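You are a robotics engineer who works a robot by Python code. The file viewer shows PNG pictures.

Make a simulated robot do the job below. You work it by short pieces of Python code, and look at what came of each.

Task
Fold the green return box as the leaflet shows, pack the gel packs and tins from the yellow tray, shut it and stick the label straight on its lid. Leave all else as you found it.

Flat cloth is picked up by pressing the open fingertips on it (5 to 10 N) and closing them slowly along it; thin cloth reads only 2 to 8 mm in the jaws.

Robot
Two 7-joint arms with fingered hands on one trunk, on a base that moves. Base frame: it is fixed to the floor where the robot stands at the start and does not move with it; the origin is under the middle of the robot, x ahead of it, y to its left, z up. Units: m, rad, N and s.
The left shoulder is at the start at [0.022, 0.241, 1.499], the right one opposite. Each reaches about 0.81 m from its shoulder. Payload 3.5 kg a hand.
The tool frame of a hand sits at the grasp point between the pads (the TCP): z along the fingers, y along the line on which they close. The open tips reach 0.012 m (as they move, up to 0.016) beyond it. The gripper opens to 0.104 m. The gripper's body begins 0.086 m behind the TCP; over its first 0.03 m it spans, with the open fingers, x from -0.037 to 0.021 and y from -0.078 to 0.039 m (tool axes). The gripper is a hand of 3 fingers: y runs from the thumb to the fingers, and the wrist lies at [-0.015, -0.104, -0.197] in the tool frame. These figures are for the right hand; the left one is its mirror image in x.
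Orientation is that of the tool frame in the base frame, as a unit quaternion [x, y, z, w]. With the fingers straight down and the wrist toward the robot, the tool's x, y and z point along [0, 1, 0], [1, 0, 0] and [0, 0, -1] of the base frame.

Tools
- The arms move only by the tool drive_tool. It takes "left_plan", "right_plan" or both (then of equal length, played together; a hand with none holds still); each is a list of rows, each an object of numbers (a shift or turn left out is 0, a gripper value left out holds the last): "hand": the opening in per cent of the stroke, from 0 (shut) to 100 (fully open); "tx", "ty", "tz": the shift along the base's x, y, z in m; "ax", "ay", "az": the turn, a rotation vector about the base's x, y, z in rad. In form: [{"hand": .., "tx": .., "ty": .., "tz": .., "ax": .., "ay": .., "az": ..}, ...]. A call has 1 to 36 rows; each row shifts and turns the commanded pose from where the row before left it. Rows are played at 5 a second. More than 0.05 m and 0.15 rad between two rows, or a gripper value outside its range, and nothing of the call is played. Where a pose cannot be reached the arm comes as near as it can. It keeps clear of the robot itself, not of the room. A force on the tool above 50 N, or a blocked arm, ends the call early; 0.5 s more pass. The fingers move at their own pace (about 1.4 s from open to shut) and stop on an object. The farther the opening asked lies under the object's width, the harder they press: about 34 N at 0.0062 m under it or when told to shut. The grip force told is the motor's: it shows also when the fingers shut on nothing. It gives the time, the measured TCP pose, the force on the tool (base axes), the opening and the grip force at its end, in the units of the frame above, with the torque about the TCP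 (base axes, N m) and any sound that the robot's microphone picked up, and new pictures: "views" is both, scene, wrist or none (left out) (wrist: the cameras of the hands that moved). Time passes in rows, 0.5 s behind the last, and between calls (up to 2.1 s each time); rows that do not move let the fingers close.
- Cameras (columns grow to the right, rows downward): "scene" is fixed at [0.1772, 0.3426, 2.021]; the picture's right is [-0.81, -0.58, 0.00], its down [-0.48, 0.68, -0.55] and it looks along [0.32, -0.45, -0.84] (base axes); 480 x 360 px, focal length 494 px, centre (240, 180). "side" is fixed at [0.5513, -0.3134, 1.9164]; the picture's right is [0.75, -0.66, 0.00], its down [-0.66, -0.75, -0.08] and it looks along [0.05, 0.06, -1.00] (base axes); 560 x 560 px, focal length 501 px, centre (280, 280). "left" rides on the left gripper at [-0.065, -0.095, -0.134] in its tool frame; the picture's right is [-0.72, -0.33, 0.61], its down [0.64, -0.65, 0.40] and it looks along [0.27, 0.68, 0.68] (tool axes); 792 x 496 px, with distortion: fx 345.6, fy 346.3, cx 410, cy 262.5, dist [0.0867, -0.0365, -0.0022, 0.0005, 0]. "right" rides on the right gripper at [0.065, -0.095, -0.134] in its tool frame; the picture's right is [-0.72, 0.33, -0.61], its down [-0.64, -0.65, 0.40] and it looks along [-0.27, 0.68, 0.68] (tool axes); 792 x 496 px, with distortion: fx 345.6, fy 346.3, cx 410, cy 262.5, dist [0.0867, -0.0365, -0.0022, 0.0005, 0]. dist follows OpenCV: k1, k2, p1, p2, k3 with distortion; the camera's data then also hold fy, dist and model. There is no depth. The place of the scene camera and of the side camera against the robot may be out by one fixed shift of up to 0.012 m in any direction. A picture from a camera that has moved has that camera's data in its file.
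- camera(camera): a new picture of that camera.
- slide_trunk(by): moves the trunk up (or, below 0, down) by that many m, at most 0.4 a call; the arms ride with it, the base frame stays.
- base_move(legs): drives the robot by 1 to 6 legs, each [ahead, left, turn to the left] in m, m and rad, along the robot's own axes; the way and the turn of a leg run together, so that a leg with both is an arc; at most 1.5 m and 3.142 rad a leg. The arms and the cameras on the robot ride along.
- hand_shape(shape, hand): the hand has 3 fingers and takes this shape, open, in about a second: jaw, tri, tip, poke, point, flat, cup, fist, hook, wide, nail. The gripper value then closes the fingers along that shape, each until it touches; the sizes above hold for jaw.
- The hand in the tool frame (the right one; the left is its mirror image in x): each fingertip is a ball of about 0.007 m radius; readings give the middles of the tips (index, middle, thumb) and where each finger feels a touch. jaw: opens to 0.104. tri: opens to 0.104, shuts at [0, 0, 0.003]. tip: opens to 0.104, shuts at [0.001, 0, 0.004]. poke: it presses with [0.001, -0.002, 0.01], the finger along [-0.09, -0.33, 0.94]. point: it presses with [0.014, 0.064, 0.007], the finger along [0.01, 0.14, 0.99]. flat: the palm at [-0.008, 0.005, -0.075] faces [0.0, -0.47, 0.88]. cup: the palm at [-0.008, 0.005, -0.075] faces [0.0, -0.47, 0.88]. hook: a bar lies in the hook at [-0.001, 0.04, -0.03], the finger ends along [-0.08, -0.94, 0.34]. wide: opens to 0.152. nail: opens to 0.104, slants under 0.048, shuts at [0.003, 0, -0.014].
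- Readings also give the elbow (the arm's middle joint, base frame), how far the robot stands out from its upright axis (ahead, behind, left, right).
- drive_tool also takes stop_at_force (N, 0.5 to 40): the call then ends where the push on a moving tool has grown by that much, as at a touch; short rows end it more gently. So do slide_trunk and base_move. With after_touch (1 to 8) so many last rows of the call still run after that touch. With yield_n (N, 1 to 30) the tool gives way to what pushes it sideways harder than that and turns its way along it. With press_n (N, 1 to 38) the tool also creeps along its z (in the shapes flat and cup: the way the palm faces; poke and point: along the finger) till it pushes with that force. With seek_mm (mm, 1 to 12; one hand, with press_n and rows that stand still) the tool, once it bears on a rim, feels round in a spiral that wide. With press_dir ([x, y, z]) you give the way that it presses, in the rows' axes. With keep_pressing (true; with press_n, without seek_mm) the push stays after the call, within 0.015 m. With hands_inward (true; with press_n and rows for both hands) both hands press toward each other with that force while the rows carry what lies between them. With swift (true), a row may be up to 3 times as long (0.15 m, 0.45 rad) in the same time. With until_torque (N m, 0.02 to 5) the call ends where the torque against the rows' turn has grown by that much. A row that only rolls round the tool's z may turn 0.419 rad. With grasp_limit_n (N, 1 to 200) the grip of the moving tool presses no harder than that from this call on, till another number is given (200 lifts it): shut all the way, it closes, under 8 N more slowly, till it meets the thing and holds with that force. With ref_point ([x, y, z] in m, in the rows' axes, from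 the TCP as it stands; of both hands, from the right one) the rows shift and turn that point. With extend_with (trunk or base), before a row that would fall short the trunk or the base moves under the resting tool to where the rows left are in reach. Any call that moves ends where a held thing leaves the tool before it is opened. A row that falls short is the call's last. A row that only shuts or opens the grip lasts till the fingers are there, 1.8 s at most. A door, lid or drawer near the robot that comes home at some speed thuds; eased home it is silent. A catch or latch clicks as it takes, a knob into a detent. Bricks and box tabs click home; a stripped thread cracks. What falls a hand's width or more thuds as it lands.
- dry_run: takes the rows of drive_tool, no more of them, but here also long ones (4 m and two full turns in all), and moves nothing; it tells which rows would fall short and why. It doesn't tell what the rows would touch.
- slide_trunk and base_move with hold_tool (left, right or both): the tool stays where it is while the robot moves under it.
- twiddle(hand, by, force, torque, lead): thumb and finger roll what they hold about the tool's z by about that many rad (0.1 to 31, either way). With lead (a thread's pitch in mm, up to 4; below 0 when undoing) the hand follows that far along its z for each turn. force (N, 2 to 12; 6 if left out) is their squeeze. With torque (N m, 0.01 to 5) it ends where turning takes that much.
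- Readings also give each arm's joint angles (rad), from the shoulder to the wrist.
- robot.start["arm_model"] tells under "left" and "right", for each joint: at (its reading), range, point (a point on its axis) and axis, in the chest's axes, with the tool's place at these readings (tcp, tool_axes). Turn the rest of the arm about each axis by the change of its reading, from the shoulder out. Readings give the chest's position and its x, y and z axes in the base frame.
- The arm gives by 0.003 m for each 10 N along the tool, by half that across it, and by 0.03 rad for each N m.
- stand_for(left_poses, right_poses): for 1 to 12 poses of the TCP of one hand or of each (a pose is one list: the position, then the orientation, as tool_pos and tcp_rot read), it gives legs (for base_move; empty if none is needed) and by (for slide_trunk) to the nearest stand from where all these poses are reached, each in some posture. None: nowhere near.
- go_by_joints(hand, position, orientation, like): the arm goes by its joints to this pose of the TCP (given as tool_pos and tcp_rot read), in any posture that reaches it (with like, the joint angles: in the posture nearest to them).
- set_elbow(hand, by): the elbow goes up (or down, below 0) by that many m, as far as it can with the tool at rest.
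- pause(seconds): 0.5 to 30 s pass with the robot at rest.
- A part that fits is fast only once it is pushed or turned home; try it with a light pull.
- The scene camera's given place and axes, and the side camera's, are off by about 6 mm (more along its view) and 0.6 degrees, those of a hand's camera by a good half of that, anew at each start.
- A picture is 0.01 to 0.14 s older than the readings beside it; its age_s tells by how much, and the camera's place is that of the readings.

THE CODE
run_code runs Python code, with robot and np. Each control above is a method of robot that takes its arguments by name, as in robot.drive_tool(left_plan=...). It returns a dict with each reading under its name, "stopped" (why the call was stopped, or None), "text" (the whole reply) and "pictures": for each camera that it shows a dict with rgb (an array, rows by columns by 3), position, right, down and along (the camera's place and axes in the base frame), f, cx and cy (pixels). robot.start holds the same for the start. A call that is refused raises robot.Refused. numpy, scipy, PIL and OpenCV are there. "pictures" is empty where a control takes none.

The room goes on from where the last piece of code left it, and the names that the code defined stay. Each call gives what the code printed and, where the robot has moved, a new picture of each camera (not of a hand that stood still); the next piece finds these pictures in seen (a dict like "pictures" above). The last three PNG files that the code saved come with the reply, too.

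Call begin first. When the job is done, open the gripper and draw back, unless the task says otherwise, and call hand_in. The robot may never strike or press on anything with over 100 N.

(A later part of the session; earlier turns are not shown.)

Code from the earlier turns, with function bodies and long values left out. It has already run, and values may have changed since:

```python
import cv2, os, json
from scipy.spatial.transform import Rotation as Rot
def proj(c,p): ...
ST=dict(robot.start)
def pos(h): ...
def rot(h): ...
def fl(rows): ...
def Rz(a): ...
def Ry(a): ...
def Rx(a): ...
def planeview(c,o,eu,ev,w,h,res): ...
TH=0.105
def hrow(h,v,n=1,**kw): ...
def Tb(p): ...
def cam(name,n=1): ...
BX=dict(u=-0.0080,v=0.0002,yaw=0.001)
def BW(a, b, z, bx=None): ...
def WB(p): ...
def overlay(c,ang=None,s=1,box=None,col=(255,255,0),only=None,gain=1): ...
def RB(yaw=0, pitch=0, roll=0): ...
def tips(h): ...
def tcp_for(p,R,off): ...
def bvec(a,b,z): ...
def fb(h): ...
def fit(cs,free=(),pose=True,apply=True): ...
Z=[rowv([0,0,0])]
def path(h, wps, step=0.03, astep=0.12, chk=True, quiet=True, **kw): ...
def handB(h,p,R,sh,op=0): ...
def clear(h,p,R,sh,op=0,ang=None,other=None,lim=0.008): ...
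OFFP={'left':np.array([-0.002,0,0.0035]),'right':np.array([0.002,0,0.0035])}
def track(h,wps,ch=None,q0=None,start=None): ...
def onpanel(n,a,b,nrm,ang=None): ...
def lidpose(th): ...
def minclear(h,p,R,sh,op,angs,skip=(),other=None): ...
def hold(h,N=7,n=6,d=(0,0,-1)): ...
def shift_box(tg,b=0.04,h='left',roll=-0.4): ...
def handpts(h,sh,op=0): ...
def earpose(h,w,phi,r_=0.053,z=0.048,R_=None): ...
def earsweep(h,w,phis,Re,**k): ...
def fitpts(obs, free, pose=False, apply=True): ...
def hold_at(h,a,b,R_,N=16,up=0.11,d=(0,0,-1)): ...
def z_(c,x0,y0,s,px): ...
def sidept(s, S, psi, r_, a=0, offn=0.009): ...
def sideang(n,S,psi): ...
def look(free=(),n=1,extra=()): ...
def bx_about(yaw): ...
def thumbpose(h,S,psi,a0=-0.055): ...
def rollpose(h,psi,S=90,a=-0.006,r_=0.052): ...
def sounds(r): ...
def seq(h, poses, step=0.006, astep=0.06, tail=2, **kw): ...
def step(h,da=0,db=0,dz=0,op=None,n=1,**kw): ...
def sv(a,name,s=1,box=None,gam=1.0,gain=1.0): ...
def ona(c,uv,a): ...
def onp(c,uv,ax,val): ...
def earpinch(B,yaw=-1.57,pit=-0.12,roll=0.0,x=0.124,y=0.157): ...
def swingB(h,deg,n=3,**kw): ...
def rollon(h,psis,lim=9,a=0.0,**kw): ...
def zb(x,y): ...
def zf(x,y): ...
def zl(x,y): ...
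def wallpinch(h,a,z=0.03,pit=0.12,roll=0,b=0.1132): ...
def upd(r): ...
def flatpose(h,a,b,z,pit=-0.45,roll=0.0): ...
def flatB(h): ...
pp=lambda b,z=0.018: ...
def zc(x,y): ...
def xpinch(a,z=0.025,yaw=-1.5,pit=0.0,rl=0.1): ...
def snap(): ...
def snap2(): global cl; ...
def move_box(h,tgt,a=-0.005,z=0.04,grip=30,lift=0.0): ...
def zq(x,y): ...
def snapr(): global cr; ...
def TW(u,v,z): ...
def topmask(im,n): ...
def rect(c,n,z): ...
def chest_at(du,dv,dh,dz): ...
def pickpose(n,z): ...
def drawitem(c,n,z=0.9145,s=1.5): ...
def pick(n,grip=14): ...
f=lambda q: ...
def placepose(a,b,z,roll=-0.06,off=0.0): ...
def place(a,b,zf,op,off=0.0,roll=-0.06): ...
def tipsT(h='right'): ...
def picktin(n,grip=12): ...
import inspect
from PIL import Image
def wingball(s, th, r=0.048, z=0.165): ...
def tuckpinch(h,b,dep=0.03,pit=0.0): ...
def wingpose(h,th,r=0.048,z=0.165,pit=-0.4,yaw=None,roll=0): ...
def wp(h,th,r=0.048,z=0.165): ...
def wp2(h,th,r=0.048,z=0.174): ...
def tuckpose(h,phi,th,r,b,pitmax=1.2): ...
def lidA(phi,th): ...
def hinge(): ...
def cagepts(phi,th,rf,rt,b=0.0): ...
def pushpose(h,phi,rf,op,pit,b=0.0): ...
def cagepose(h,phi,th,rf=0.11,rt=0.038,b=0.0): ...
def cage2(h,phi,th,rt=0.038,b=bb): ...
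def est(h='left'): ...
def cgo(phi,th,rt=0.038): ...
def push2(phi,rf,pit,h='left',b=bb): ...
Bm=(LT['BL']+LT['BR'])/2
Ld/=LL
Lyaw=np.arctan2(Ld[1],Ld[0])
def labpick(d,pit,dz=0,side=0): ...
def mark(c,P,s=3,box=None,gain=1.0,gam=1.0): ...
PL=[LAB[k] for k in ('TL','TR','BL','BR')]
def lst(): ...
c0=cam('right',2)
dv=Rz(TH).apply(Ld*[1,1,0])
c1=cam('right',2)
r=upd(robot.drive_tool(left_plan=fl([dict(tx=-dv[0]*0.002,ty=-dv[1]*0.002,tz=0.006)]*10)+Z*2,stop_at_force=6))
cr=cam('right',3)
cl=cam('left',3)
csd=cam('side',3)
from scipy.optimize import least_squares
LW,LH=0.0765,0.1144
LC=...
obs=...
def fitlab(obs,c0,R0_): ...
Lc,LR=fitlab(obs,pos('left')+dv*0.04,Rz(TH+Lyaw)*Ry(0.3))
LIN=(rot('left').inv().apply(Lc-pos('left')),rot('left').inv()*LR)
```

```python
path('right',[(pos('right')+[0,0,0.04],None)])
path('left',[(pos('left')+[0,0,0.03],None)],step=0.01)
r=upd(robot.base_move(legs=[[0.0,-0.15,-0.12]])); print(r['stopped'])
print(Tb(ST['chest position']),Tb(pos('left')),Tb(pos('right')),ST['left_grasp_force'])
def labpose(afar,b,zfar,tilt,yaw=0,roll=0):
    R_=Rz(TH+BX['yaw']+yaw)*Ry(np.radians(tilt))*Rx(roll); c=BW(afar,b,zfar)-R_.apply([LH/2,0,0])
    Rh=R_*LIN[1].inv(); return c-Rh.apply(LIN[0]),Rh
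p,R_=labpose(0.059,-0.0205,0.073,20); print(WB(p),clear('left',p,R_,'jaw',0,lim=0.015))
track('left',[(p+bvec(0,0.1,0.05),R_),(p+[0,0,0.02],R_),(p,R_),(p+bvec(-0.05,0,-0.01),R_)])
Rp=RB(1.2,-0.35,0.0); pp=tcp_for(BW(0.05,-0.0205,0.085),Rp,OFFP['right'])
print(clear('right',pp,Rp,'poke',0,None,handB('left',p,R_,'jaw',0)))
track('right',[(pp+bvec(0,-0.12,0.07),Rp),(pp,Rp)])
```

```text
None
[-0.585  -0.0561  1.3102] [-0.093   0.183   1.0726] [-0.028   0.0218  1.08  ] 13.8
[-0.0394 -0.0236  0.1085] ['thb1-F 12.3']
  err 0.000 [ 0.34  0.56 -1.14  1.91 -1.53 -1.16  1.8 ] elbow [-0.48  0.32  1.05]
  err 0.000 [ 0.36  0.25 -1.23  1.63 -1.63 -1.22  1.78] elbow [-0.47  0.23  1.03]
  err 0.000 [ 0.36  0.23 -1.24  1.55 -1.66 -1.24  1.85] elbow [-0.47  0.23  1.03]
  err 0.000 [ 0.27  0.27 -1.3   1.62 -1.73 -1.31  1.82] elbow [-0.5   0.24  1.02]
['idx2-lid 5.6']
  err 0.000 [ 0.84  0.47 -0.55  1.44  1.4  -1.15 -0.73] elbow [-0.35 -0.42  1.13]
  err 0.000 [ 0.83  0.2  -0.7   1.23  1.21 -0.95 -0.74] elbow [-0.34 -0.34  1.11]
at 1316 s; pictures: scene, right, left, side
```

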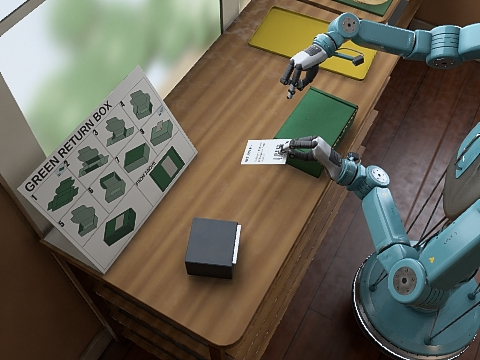

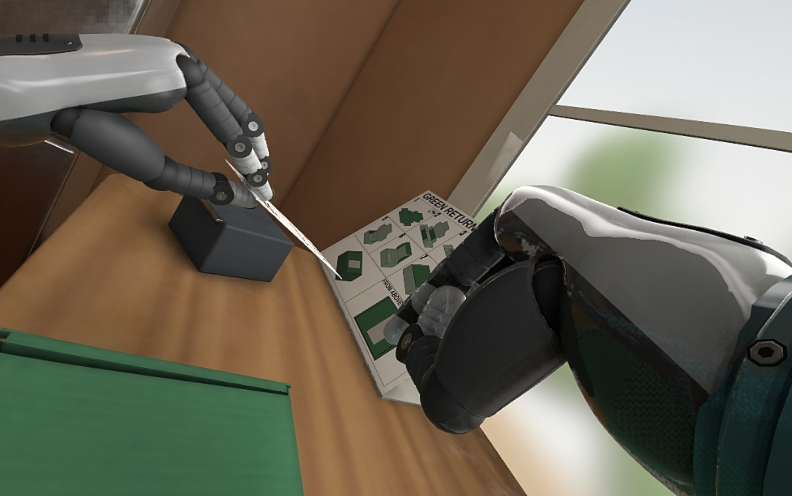

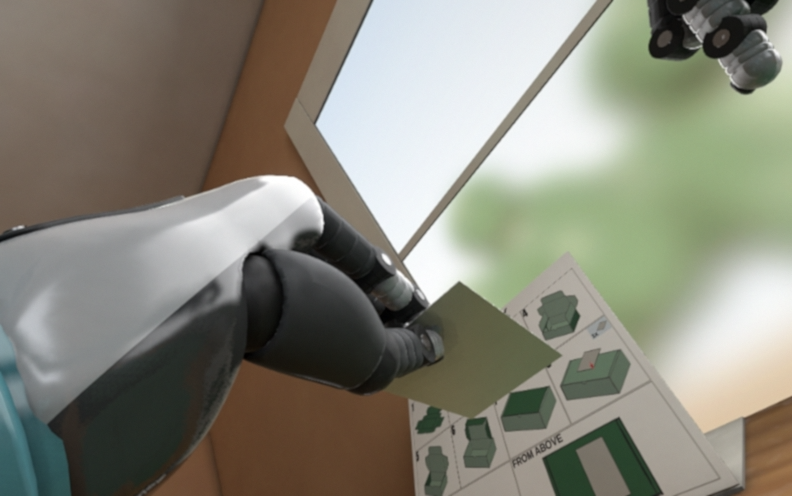

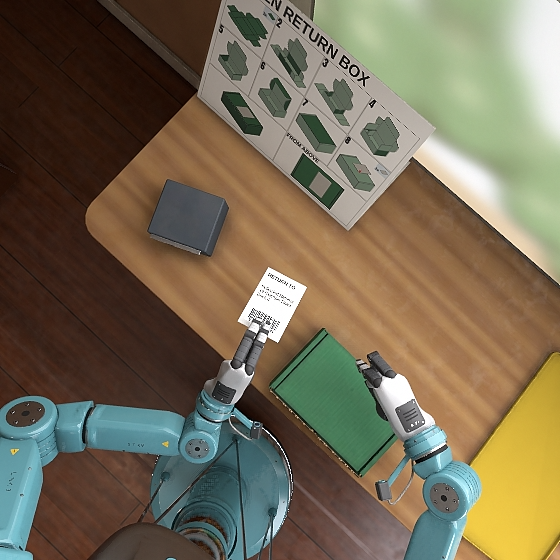

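```python
path('right',[(BW(0.10,-0.15,0.17),RB(1.3,-0.25,0.1))])
cr=cam('right',4); csd=cam('side',4); csc=cam('scene',3)
fit([csd,csc,cr],free=['B','F'])
Image.fromarray(overlay(cr,s=2.5,gain=1.2,box=(0,80,480,496),only=['lid','F','TL','TR'])).save('a.png')
Image.fromarray(overlay(csd,s=6,gain=1.3,box=(255,315,430,490),only=['lid','TL','TR'])).save('b.png')
```

```text
{'u': -0.0967, 'v': -0.0185, 'yaw': -0.0309} {'B': 89.8, 'F': 88.1} -77031 -77031
at 1318 s; pictures: scene, right, side, a.png, b.png
```

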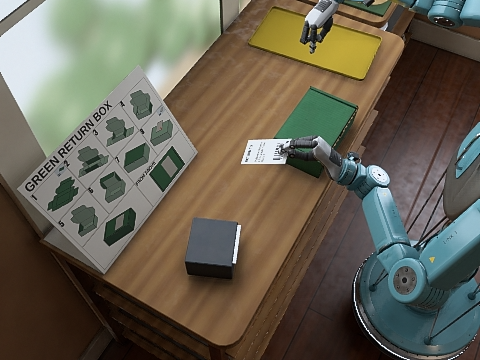

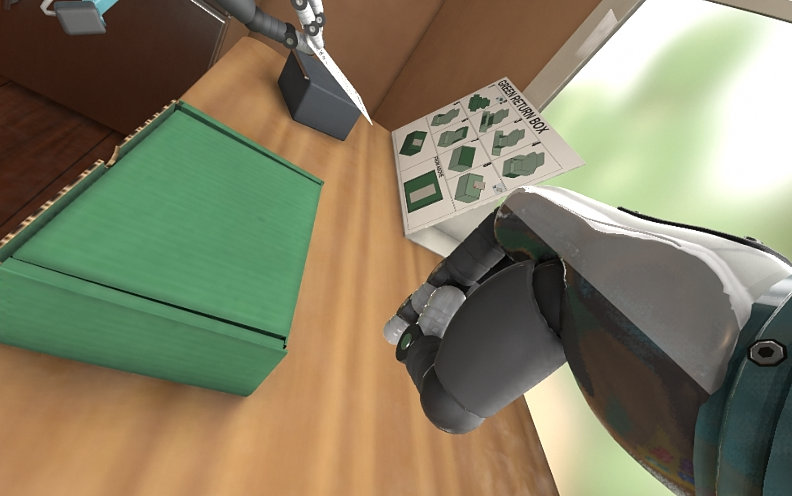

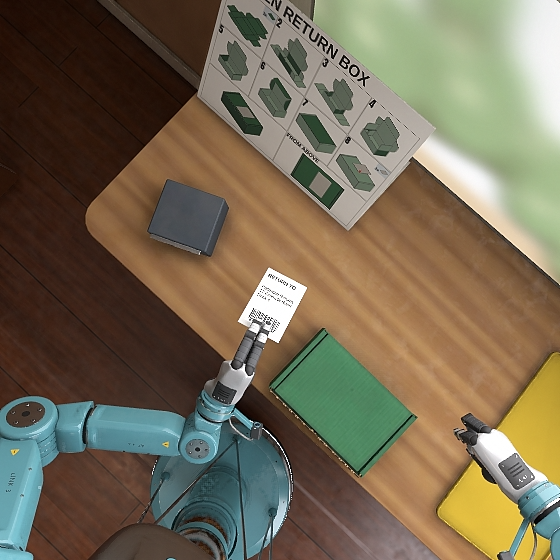

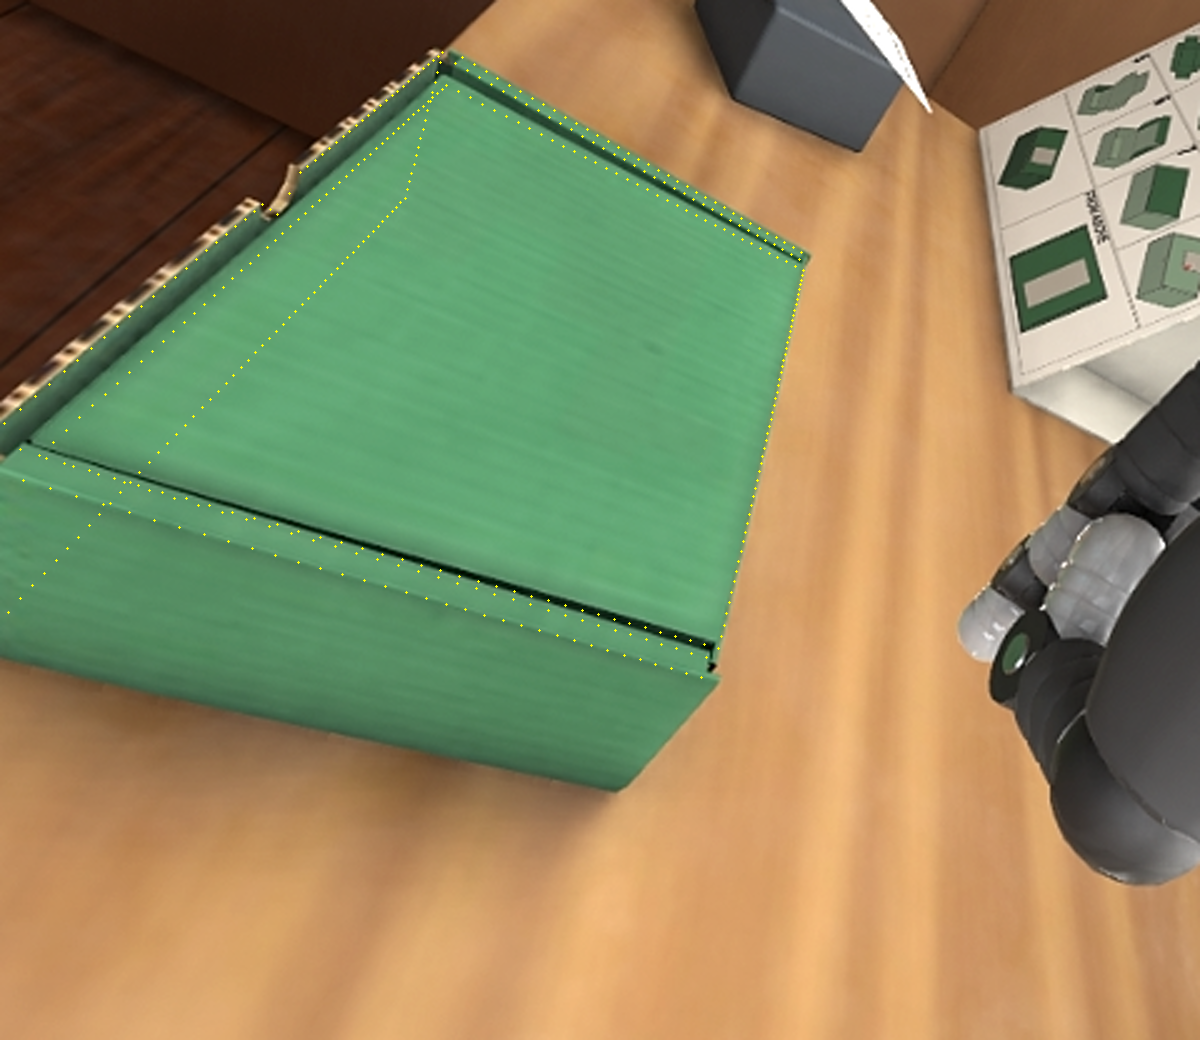

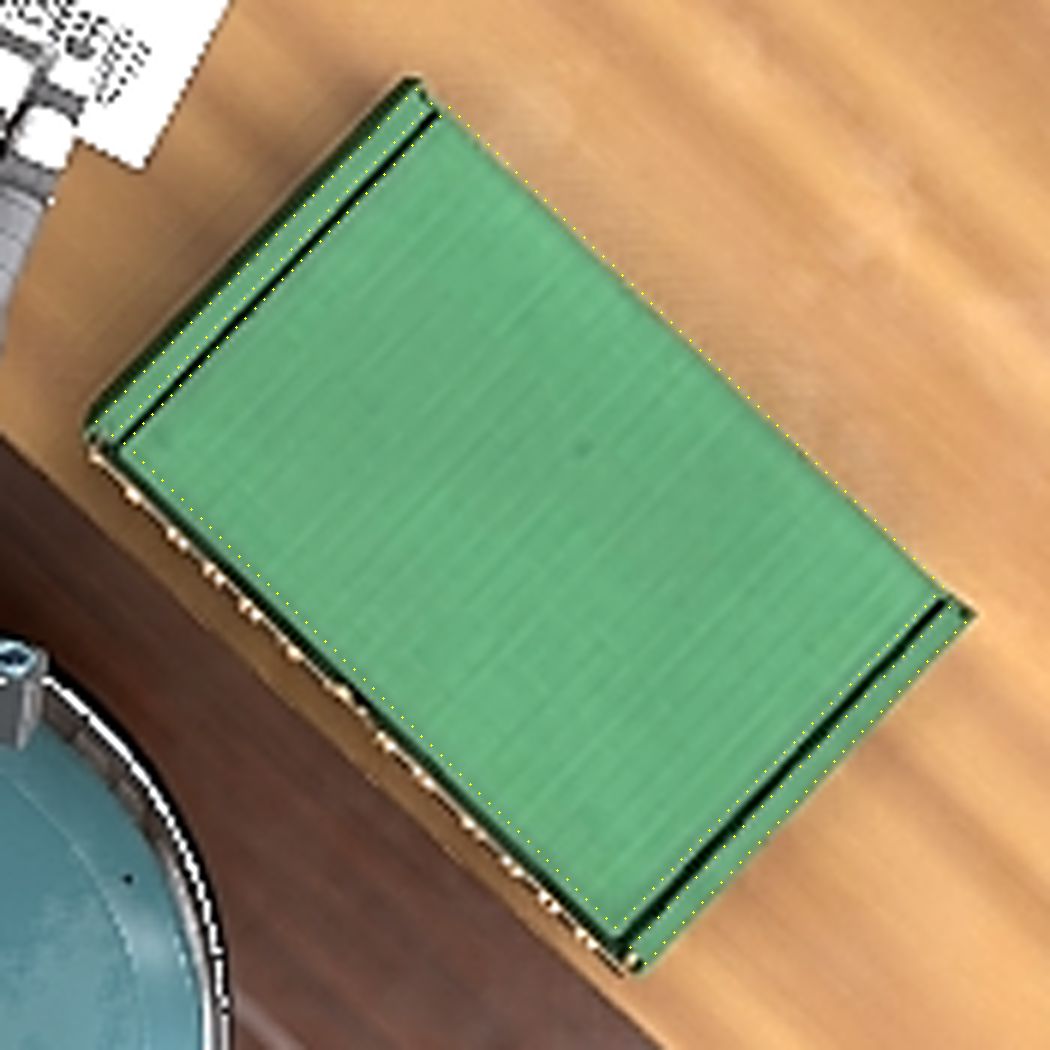

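```python
def topview(c,z=0.0715,res=0.00025,gain=1.2):
    im=planeview(c,BW(0.09,0.13,z),bvec(0,-1,0),bvec(-1,0,0),0.26,0.18,res)
    return np.ascontiguousarray(np.clip(im*gain,0,255).astype(np.uint8))
def tpx(a,b,res=0.00025): return (int(round((0.13-b)/res)),int(round((0.09-a)/res)))
def grid(im,lab=None):
    for a in (-0.07,0,0.07):
        for b in np.arange(-0.12,0.121,0.005): cv2.circle(im,tpx(a,b),1,(255,255,0),-1)
    for b in (-0.105,0,0.105):
        for a in np.arange(-0.08,0.081,0.005): cv2.circle(im,tpx(a,b),1,(255,255,0),-1)
    if lab is not None:
        cv2.rectangle(im,tpx(lab[0]+LH/2,lab[1]+LW/2),tpx(lab[0]-LH/2,lab[1]-LW/2),(255,0,0),1)
    return im
Image.fromarray(np.vstack([grid(topview(csd)),grid(topview(cr))])).save('a.png')
Image.fromarray(mark(cr,[pos('left')],10,(390,150,460,225))).save('b.png')
Image.fromarray(mark(csd,[pos('left')],12,(280,140,355,220))).save('c.png')
```

```text
at 1318 s; pictures: a.png, b.png, c.png
```

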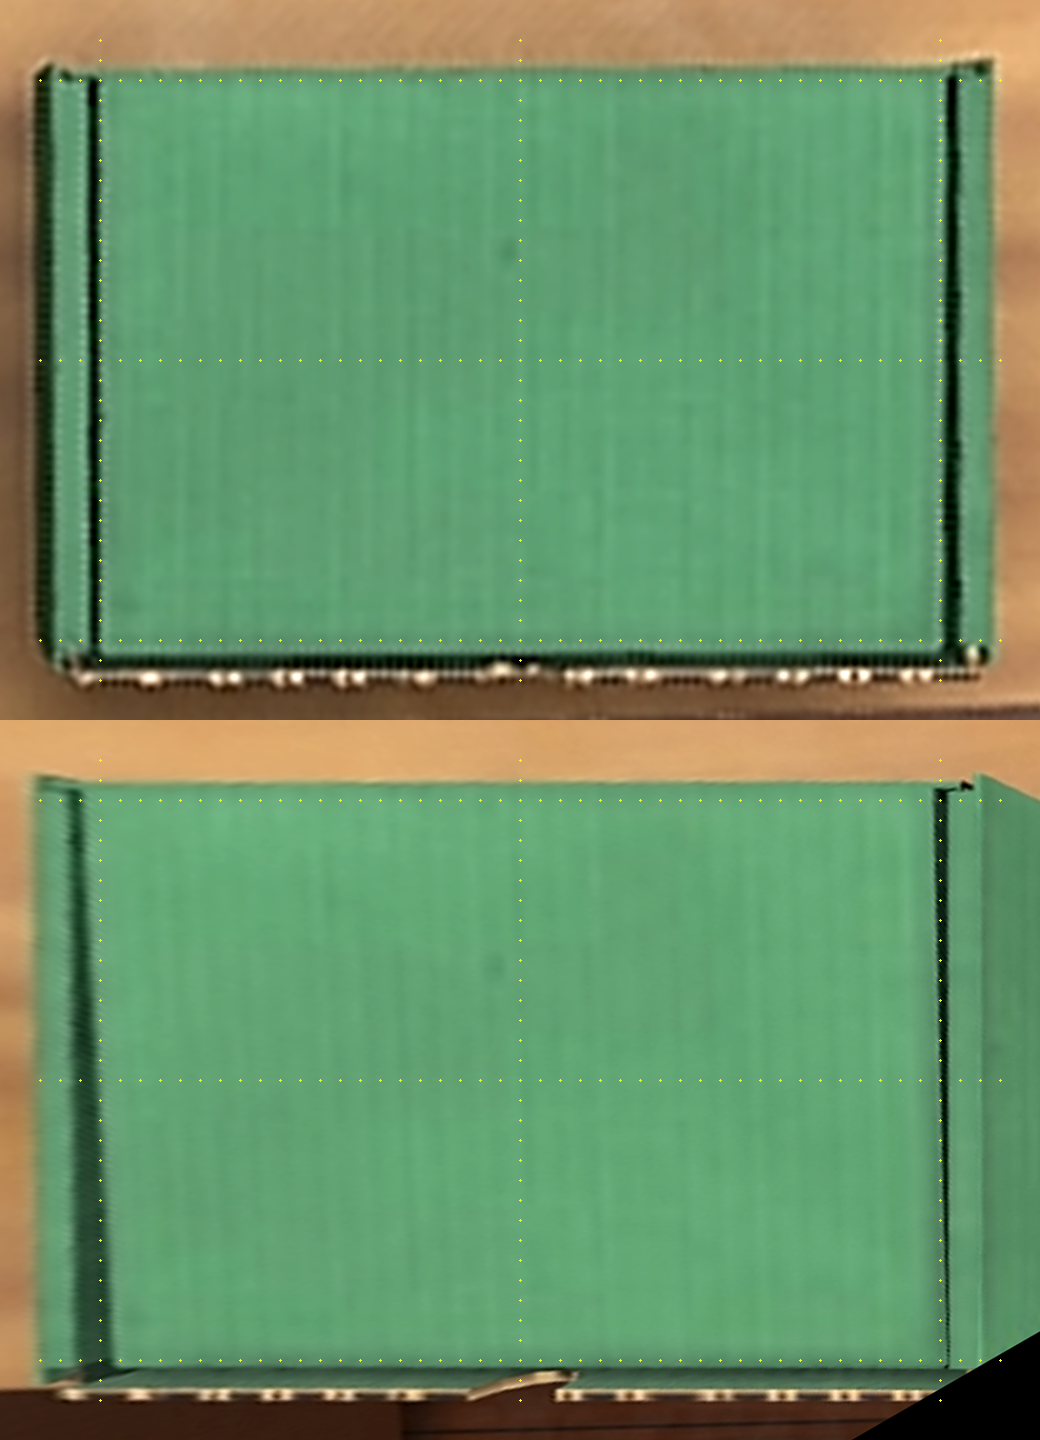

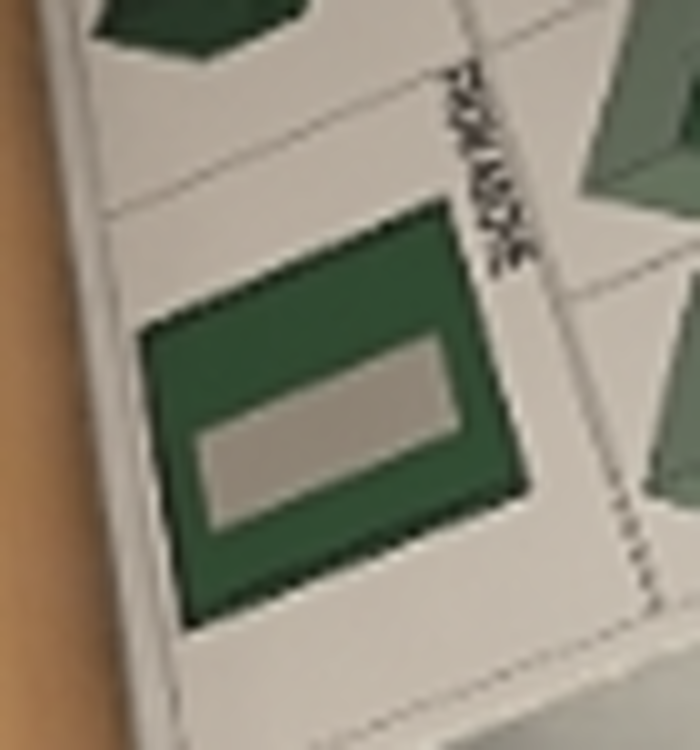

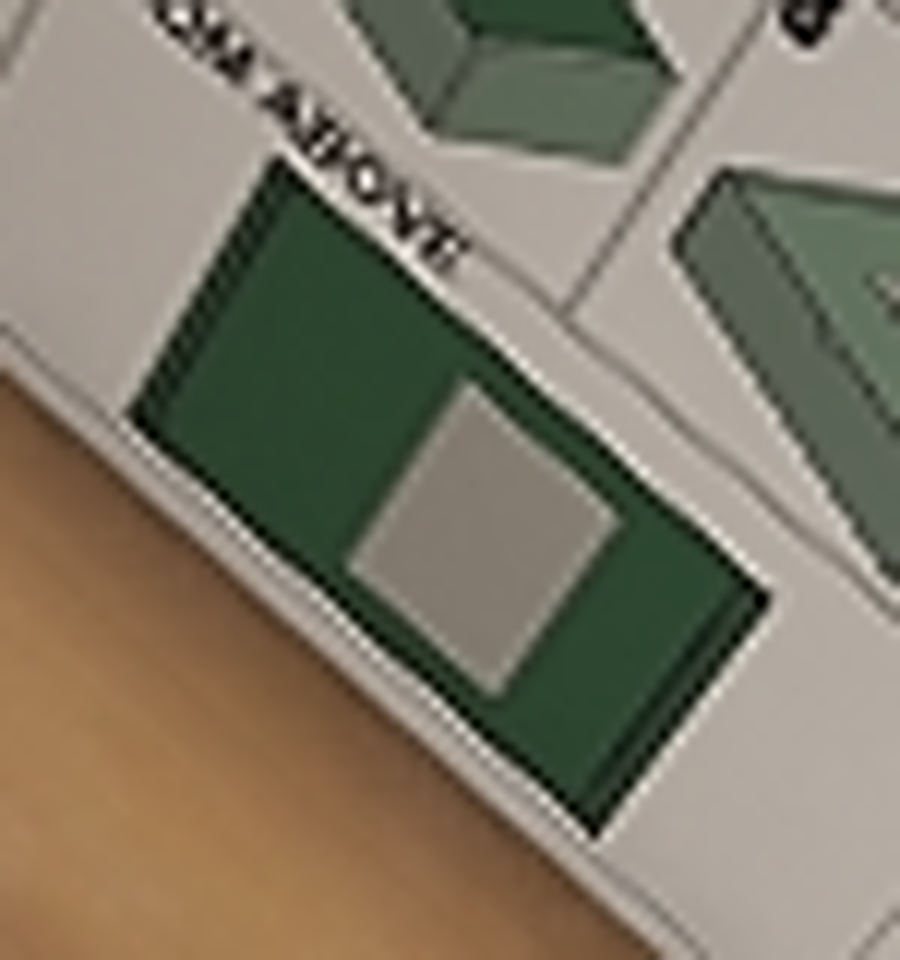

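```python
TA,TB_=0.0003,-0.0212
p,R_=labpose(TA+LH/2,TB_,0.082,20)
path('left',[(p+bvec(0,0.12,0.05),R_),(p+[0,0,0.04],R_),(p+[0,0,0.015],R_)],step=0.015,astep=0.06)
path('left',[(p,R_)],step=0.004,stop_at_force=3)
def labnow():
    Rh=rot('left'); return {k:pos('left')+Rh.apply(LIN[0]+LIN[1].apply(LC[k])) for k in LC}
Ln=labnow(); print({k:WB(v).round(4) for k,v in Ln.items()})
cr=cam('right',3); csd=cam('side',3); cl=cam('left',3)
Image.fromarray(mark(cr,list(Ln.values()),4,(60,80,340,350),gam=1)).save('a.png')
Image.fromarray(mark(csd,list(Ln.values()),7,(270,340,420,480),gam=1)).save('b.png')
Image.fromarray(mark(cl,list(Ln.values()),3,(330,230,640,490),gam=0.7)).save('c.png')
```

```text
{'TL': array([0.0582, 0.0159, 0.0834]), 'TR': array([ 0.0581, -0.0606,  0.0832]), 'BR': array([-0.0494, -0.0607,  0.1223]), 'BL': array([-0.0493,  0.0158,  0.1226])}
at 1324 s; pictures: scene, left, side, a.png, b.png, c.png
```

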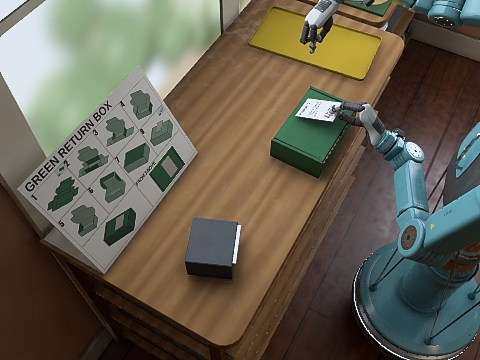

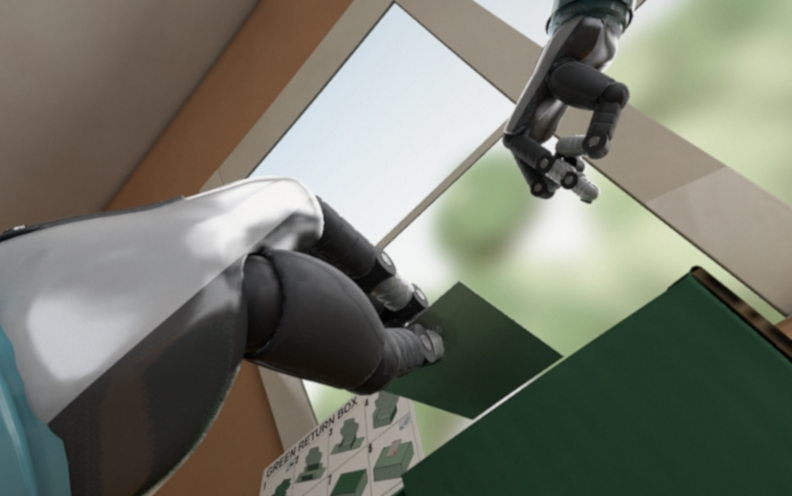

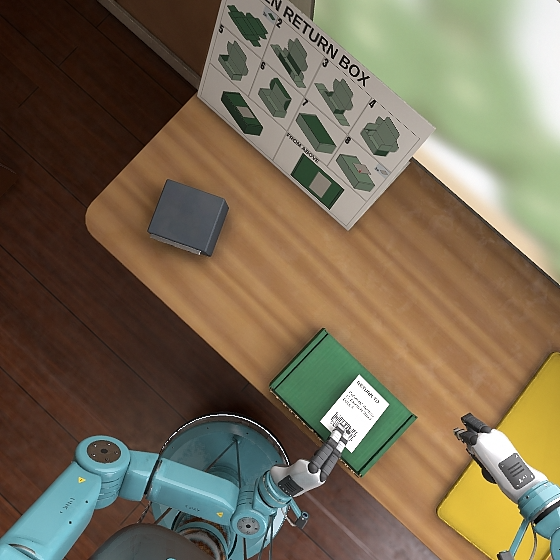

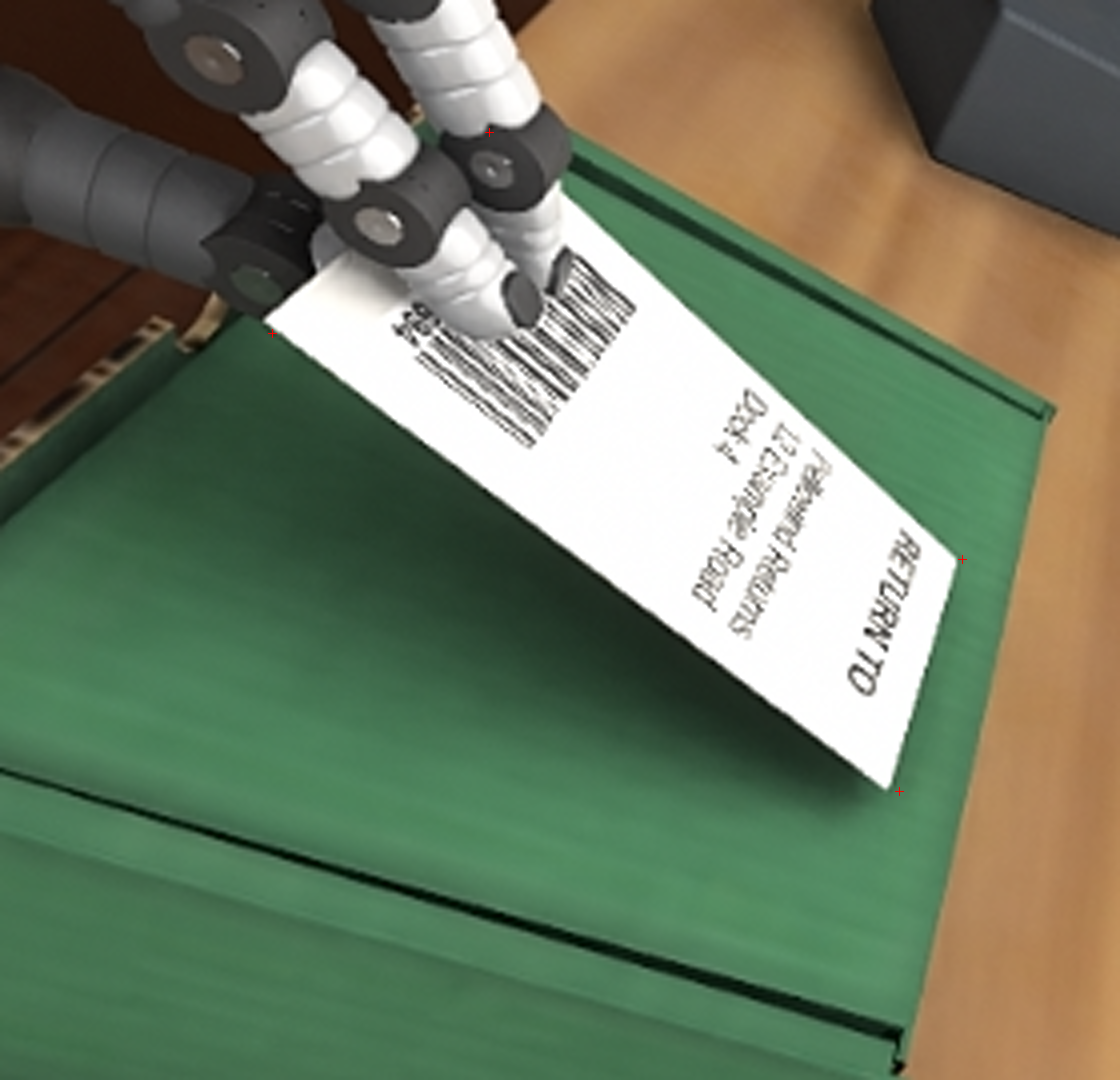

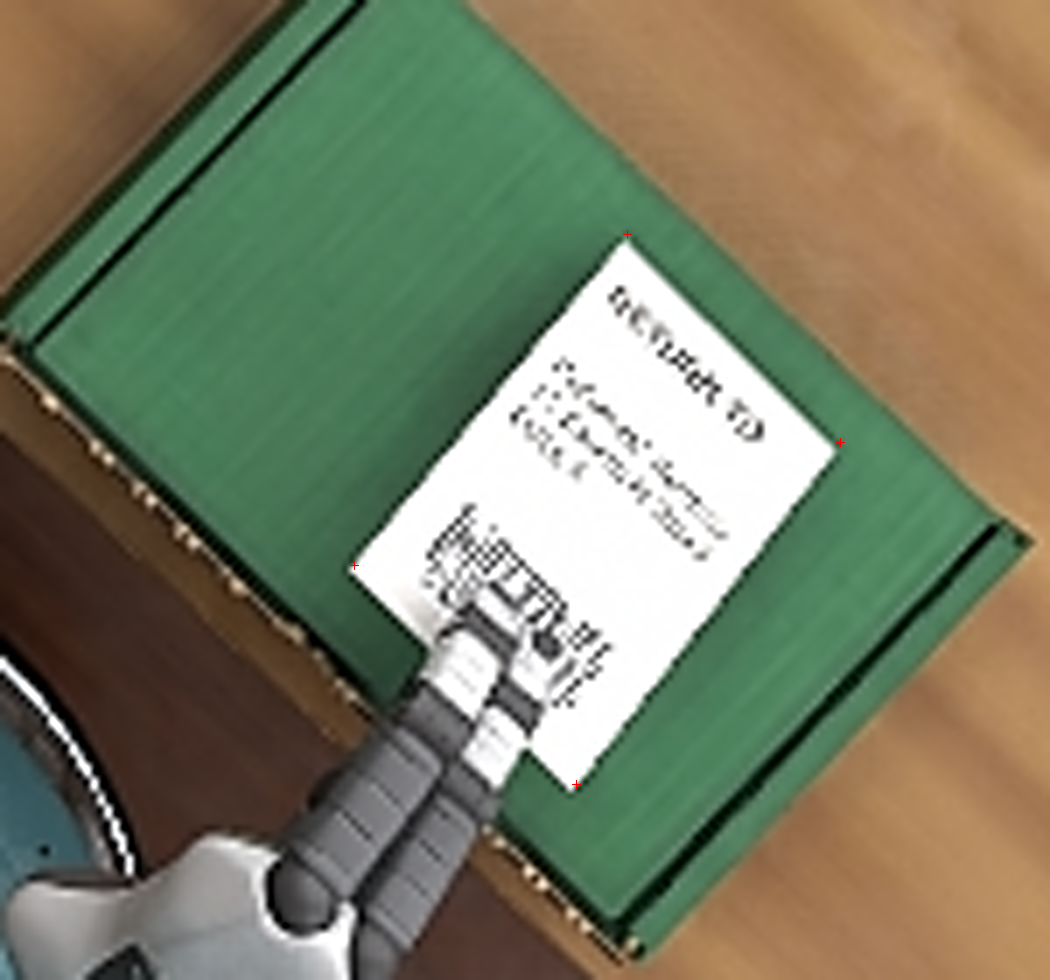

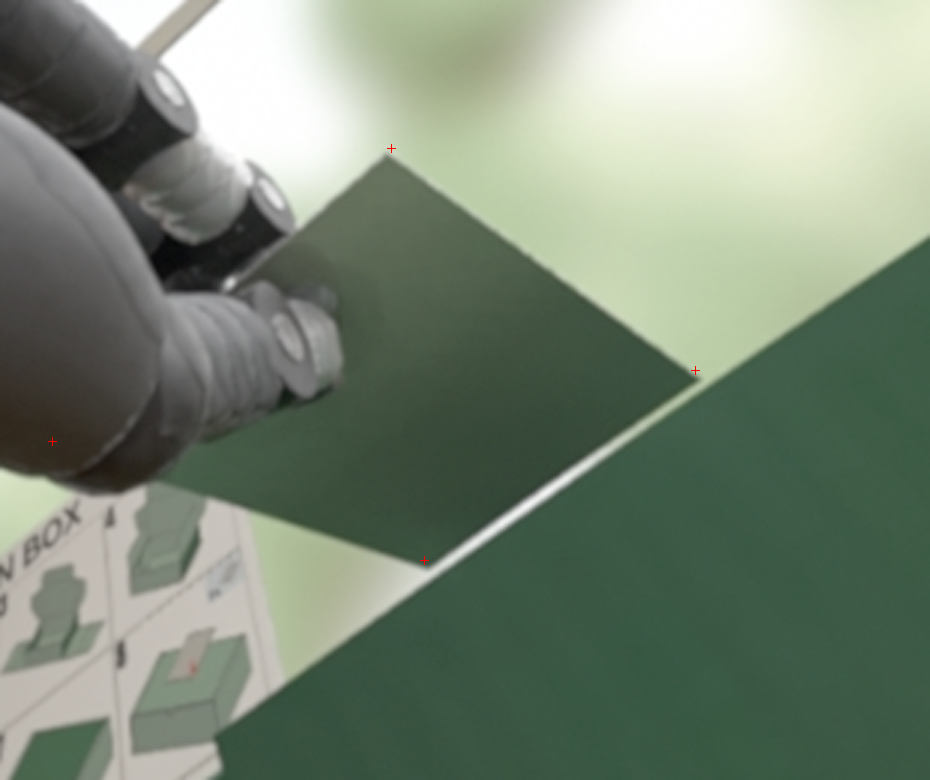

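```python
obs=[(cr,'TL',(299.1,219.6)),(cr,'TR',(281.6,277.6)),(cr,'BR',(125.6,159.9)),(csd,'TL',(359.0,373.6)),(csd,'TR',(389.3,403.9)),(csd,'BR',(351.4,452.9)),(csd,'BL',(319.9,421.1))]
Lc,LR=fitlab(obs,np.mean(list(Ln.values()),0),rot('left')*LIN[1])
print({k:WB(Lc+LR.apply(LC[k])).round(4) for k in LC},(Rz(-TH-BX['yaw'])*LR).as_euler('ZYX',degrees=True))
LIN=(rot('left').inv().apply(Lc-pos('left')),rot('left').inv()*LR)
Rp=RB(1.2,-0.3,0.1); pp=tcp_for(BW(0.052,TB_,0.105),Rp,OFFP['right'])
print(clear('right',pp-[0,0,0.02],Rp,'poke',0,None,handB('left',pos('left'),rot('left'),'jaw',30)))
path('right',[(pp+bvec(0.01,-0.05,0.04),Rp),(pp,Rp)],step=0.02)
print(tips('right'))
cr=cam('right',3); Ln=labnow()
Image.fromarray(mark(cr,list(Ln.values()),2,(0,60,560,496),gam=1)).save('a.png')
```

```text
[-0.2 -0.1  0.  -0.1 -0.1 -0.   0.2  0.3 -0.  -0.1  0.3 -0.5  0.2 -0.4]
{'TL': array([0.0571, 0.0148, 0.0835]), 'TR': array([ 0.0563, -0.0617,  0.0829]), 'BR': array([-0.0505, -0.0609,  0.1238]), 'BL': array([-0.0498,  0.0156,  0.1245])} [-0.4106 20.9691  0.4925]
['idx2-lid 5.9']
[[ 0.0524 -0.0226  0.1035]
 [ 0.0612 -0.0454  0.1489]
 [ 0.0472 -0.0384  0.1445]]
at 1326 s; pictures: scene, right, side, a.png
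```

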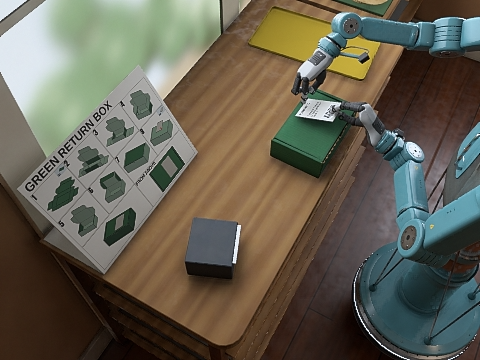

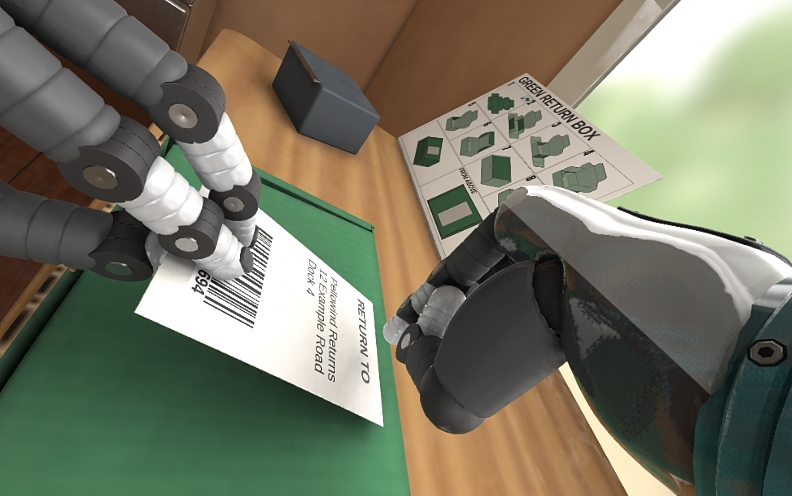

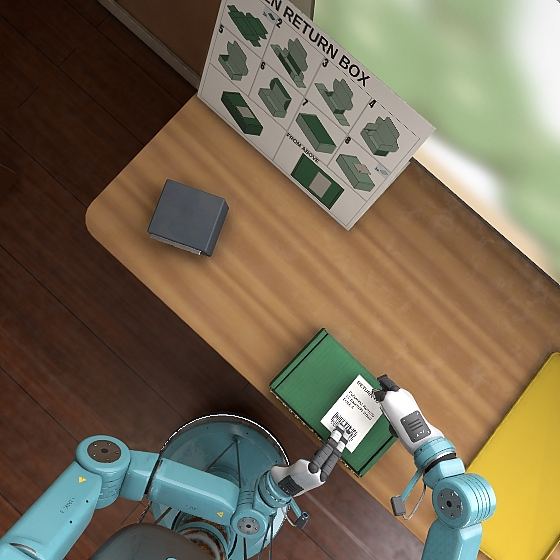

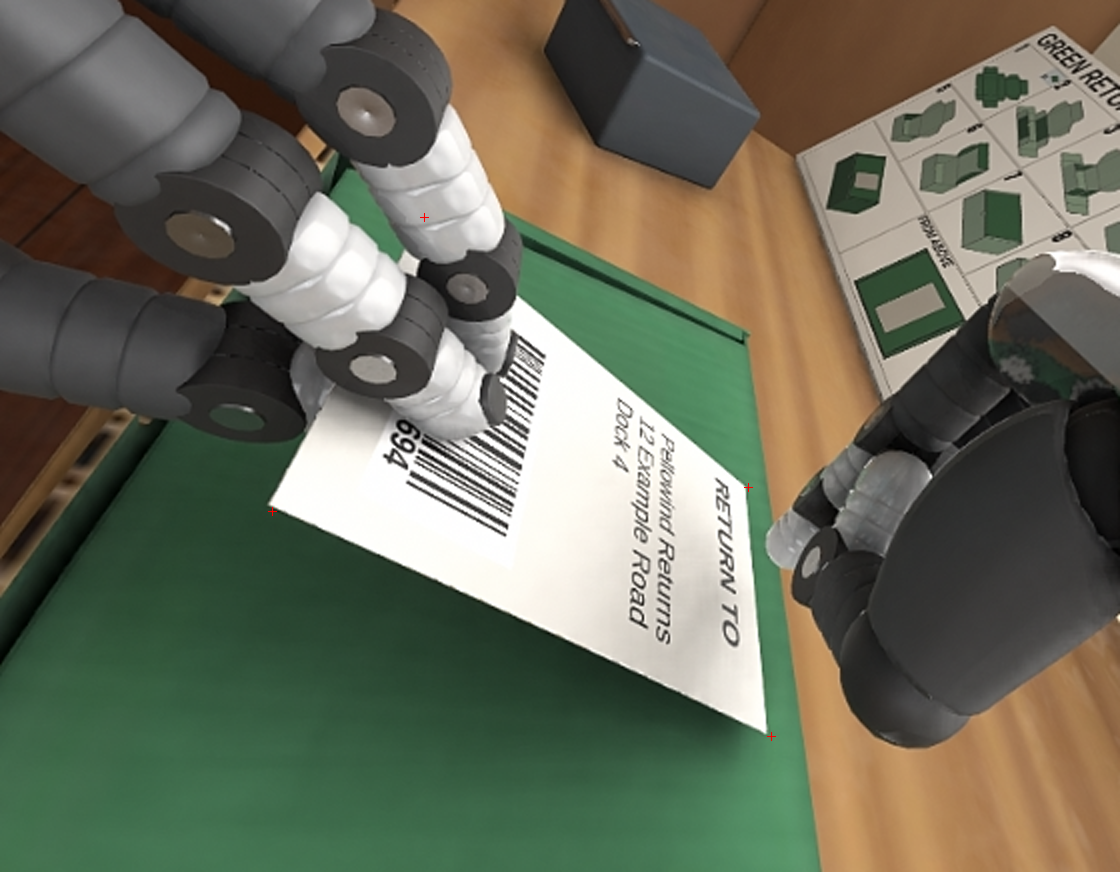

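```python
p,R_=labpose(TA+LH/2,TB_,0.079,18.5); print(clear('left',p-[0,0,0.007],R_,'jaw',0,lim=0.015),clear('left',p-[0,0,0.007],R_,'jaw',10,lim=0.015))
path('left',[(p,R_)],step=0.002,astep=0.02,stop_at_force=3)
Ln=labnow(); print({k:WB(v).round(4) for k,v in Ln.items()},fb('left').round(1))
p,R_=labpose(TA+LH/2,TB_,0.079,18.5)
if np.linalg.norm(p-pos('left'))>0.0008: path('left',[(p,R_)],step=0.002,astep=0.02)
Ln=labnow(); print({k:WB(v).round(4) for k,v in Ln.items()},fb('left').round(1))
c0=cam('right',2)
step('left',dz=-0.003,n=2); c1=cam('right',2); L1=labnow()
step('left',dz=-0.003,n=2); c2=cam('right',2); L2=labnow()
print({k:WB(v).round(4) for k,v in L2.items()})
Image.fromarray(np.hstack([mark(c,list(L.values()),3,(290,270,420,470)) for c,L in ((c0,Ln),(c1,L1),(c2,L2))])).save('a.png')
```

```text
['thb1-F 5.9', 'thb1-lid 13.4', 'thb1-tuck 13.4'] ['thb1-F 1.6', 'thb1-lid 8.9', 'thb1-tuck 8.9']
{'TL': array([0.0563, 0.0177, 0.078 ]), 'TR': array([ 0.0566, -0.0588,  0.0784]), 'BR': array([-0.0519, -0.059 ,  0.1146]), 'BL': array([-0.0522,  0.0175,  0.1142])} [-1.   0.5  0. ]
{'TL': array([0.0589, 0.0175, 0.0777]), 'TR': array([ 0.0585, -0.059 ,  0.0774]), 'BR': array([-0.0497, -0.0586,  0.1146]), 'BL': array([-0.0493,  0.0179,  0.1148])} [-0.  -0.2 -0.5]
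F [ 0.4 -0.3 -0.4] oth [-0.2  0.3  0. ] w 0.0001 g 13.9 fing [-0.0358 -0.0209  0.1114] thumb [-0.0407 -0.0235  0.1011]  
F [-0.6  0.1 -0.1] oth [0.2 0.3 0.2] w 0.0001 g 14.3 fing [-0.0367 -0.02    0.1084] thumb [-0.0415 -0.0227  0.0981]  
{'TL': array([0.057 , 0.0174, 0.0729]), 'TR': array([ 0.0568, -0.0591,  0.0728]), 'BR': array([-0.0515, -0.0588,  0.1096]), 'BL': array([-0.0513,  0.0177,  0.1097])}
at 1330 s; pictures: scene, left, side, a.png
```

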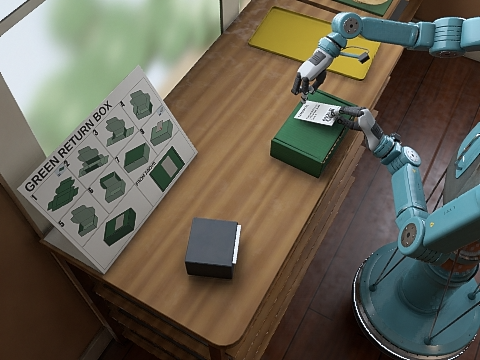

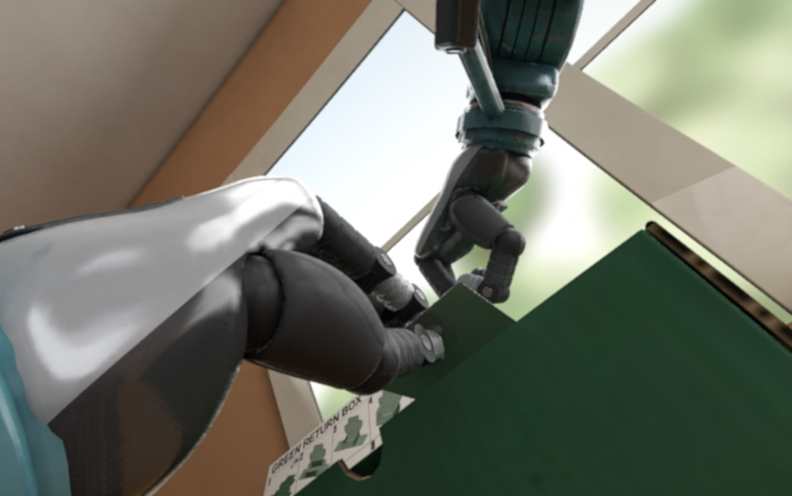

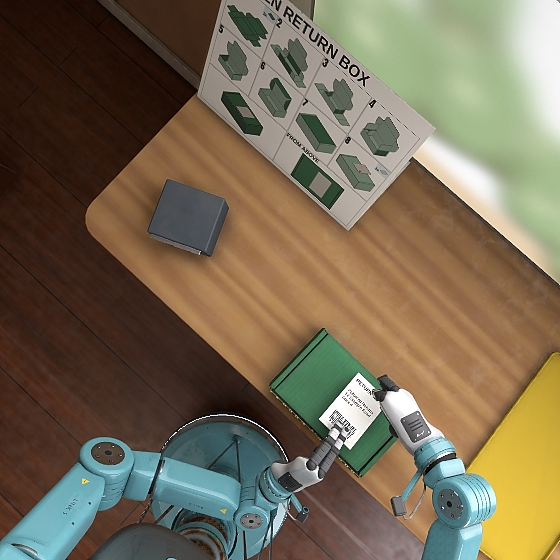

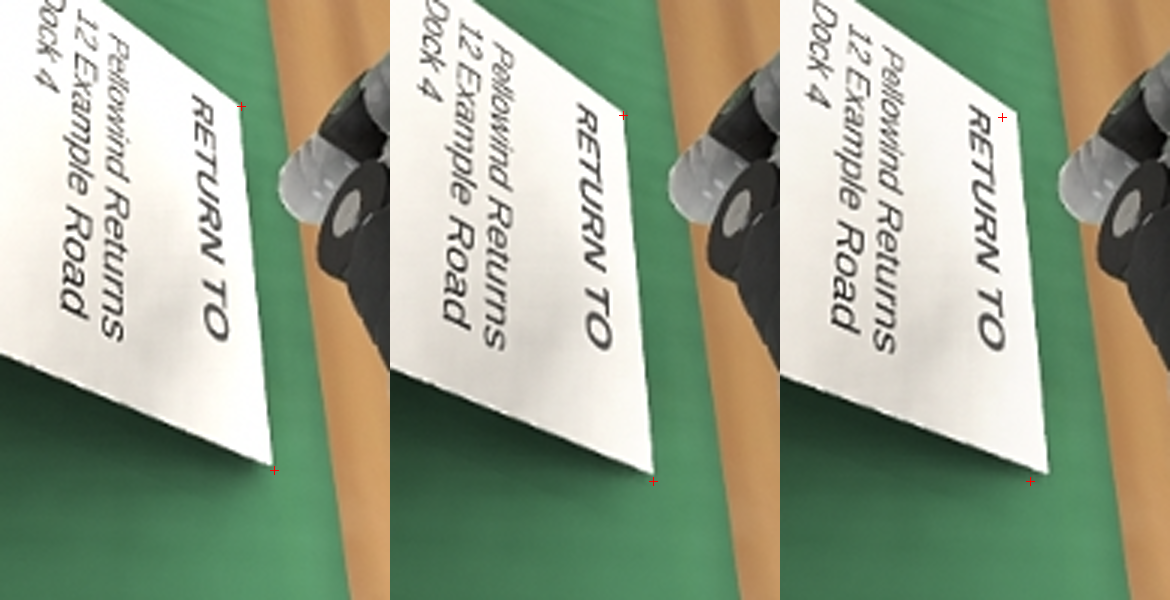

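```python
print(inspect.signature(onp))
for uv in ((368.7,307.3),(379.0,427.7),(290+(1048-780+.5)/3-.5,270+0.0),(290+(1131-780+.5)/3-.5,270+599.5/3-.5)): print(onp(c2,uv,2,0.0742))
pp=tcp_for(BW(0.0525,TB_,0.09),Rp,OFFP['right'])
path('right',[(pp,Rp)],step=0.004,stop_at_force=2)
print(tips('right')[0])
r=path('right',[(pos('right')-[0,0,0.012],None)],step=0.001,stop_at_force=2)
print(tips('right')[0],fb('right').round(1),fb('left').round(1))
c3=cam('right',2)
Image.fromarray(mark(c3,list(labnow().values()),2,(0,60,560,496))).save('a.png')
```

```text
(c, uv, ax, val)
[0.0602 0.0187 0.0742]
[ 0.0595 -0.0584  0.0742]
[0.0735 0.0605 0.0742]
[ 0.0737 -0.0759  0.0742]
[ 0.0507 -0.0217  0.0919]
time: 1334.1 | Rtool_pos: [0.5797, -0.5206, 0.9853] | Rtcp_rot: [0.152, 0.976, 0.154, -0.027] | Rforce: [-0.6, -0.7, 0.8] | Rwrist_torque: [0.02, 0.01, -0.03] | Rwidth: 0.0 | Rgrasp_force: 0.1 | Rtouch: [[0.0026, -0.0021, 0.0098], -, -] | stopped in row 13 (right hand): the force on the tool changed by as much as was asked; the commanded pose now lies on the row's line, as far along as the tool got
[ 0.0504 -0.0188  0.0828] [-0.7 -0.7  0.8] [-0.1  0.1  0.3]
at 1334 s; pictures: scene, right, side, a.png
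```

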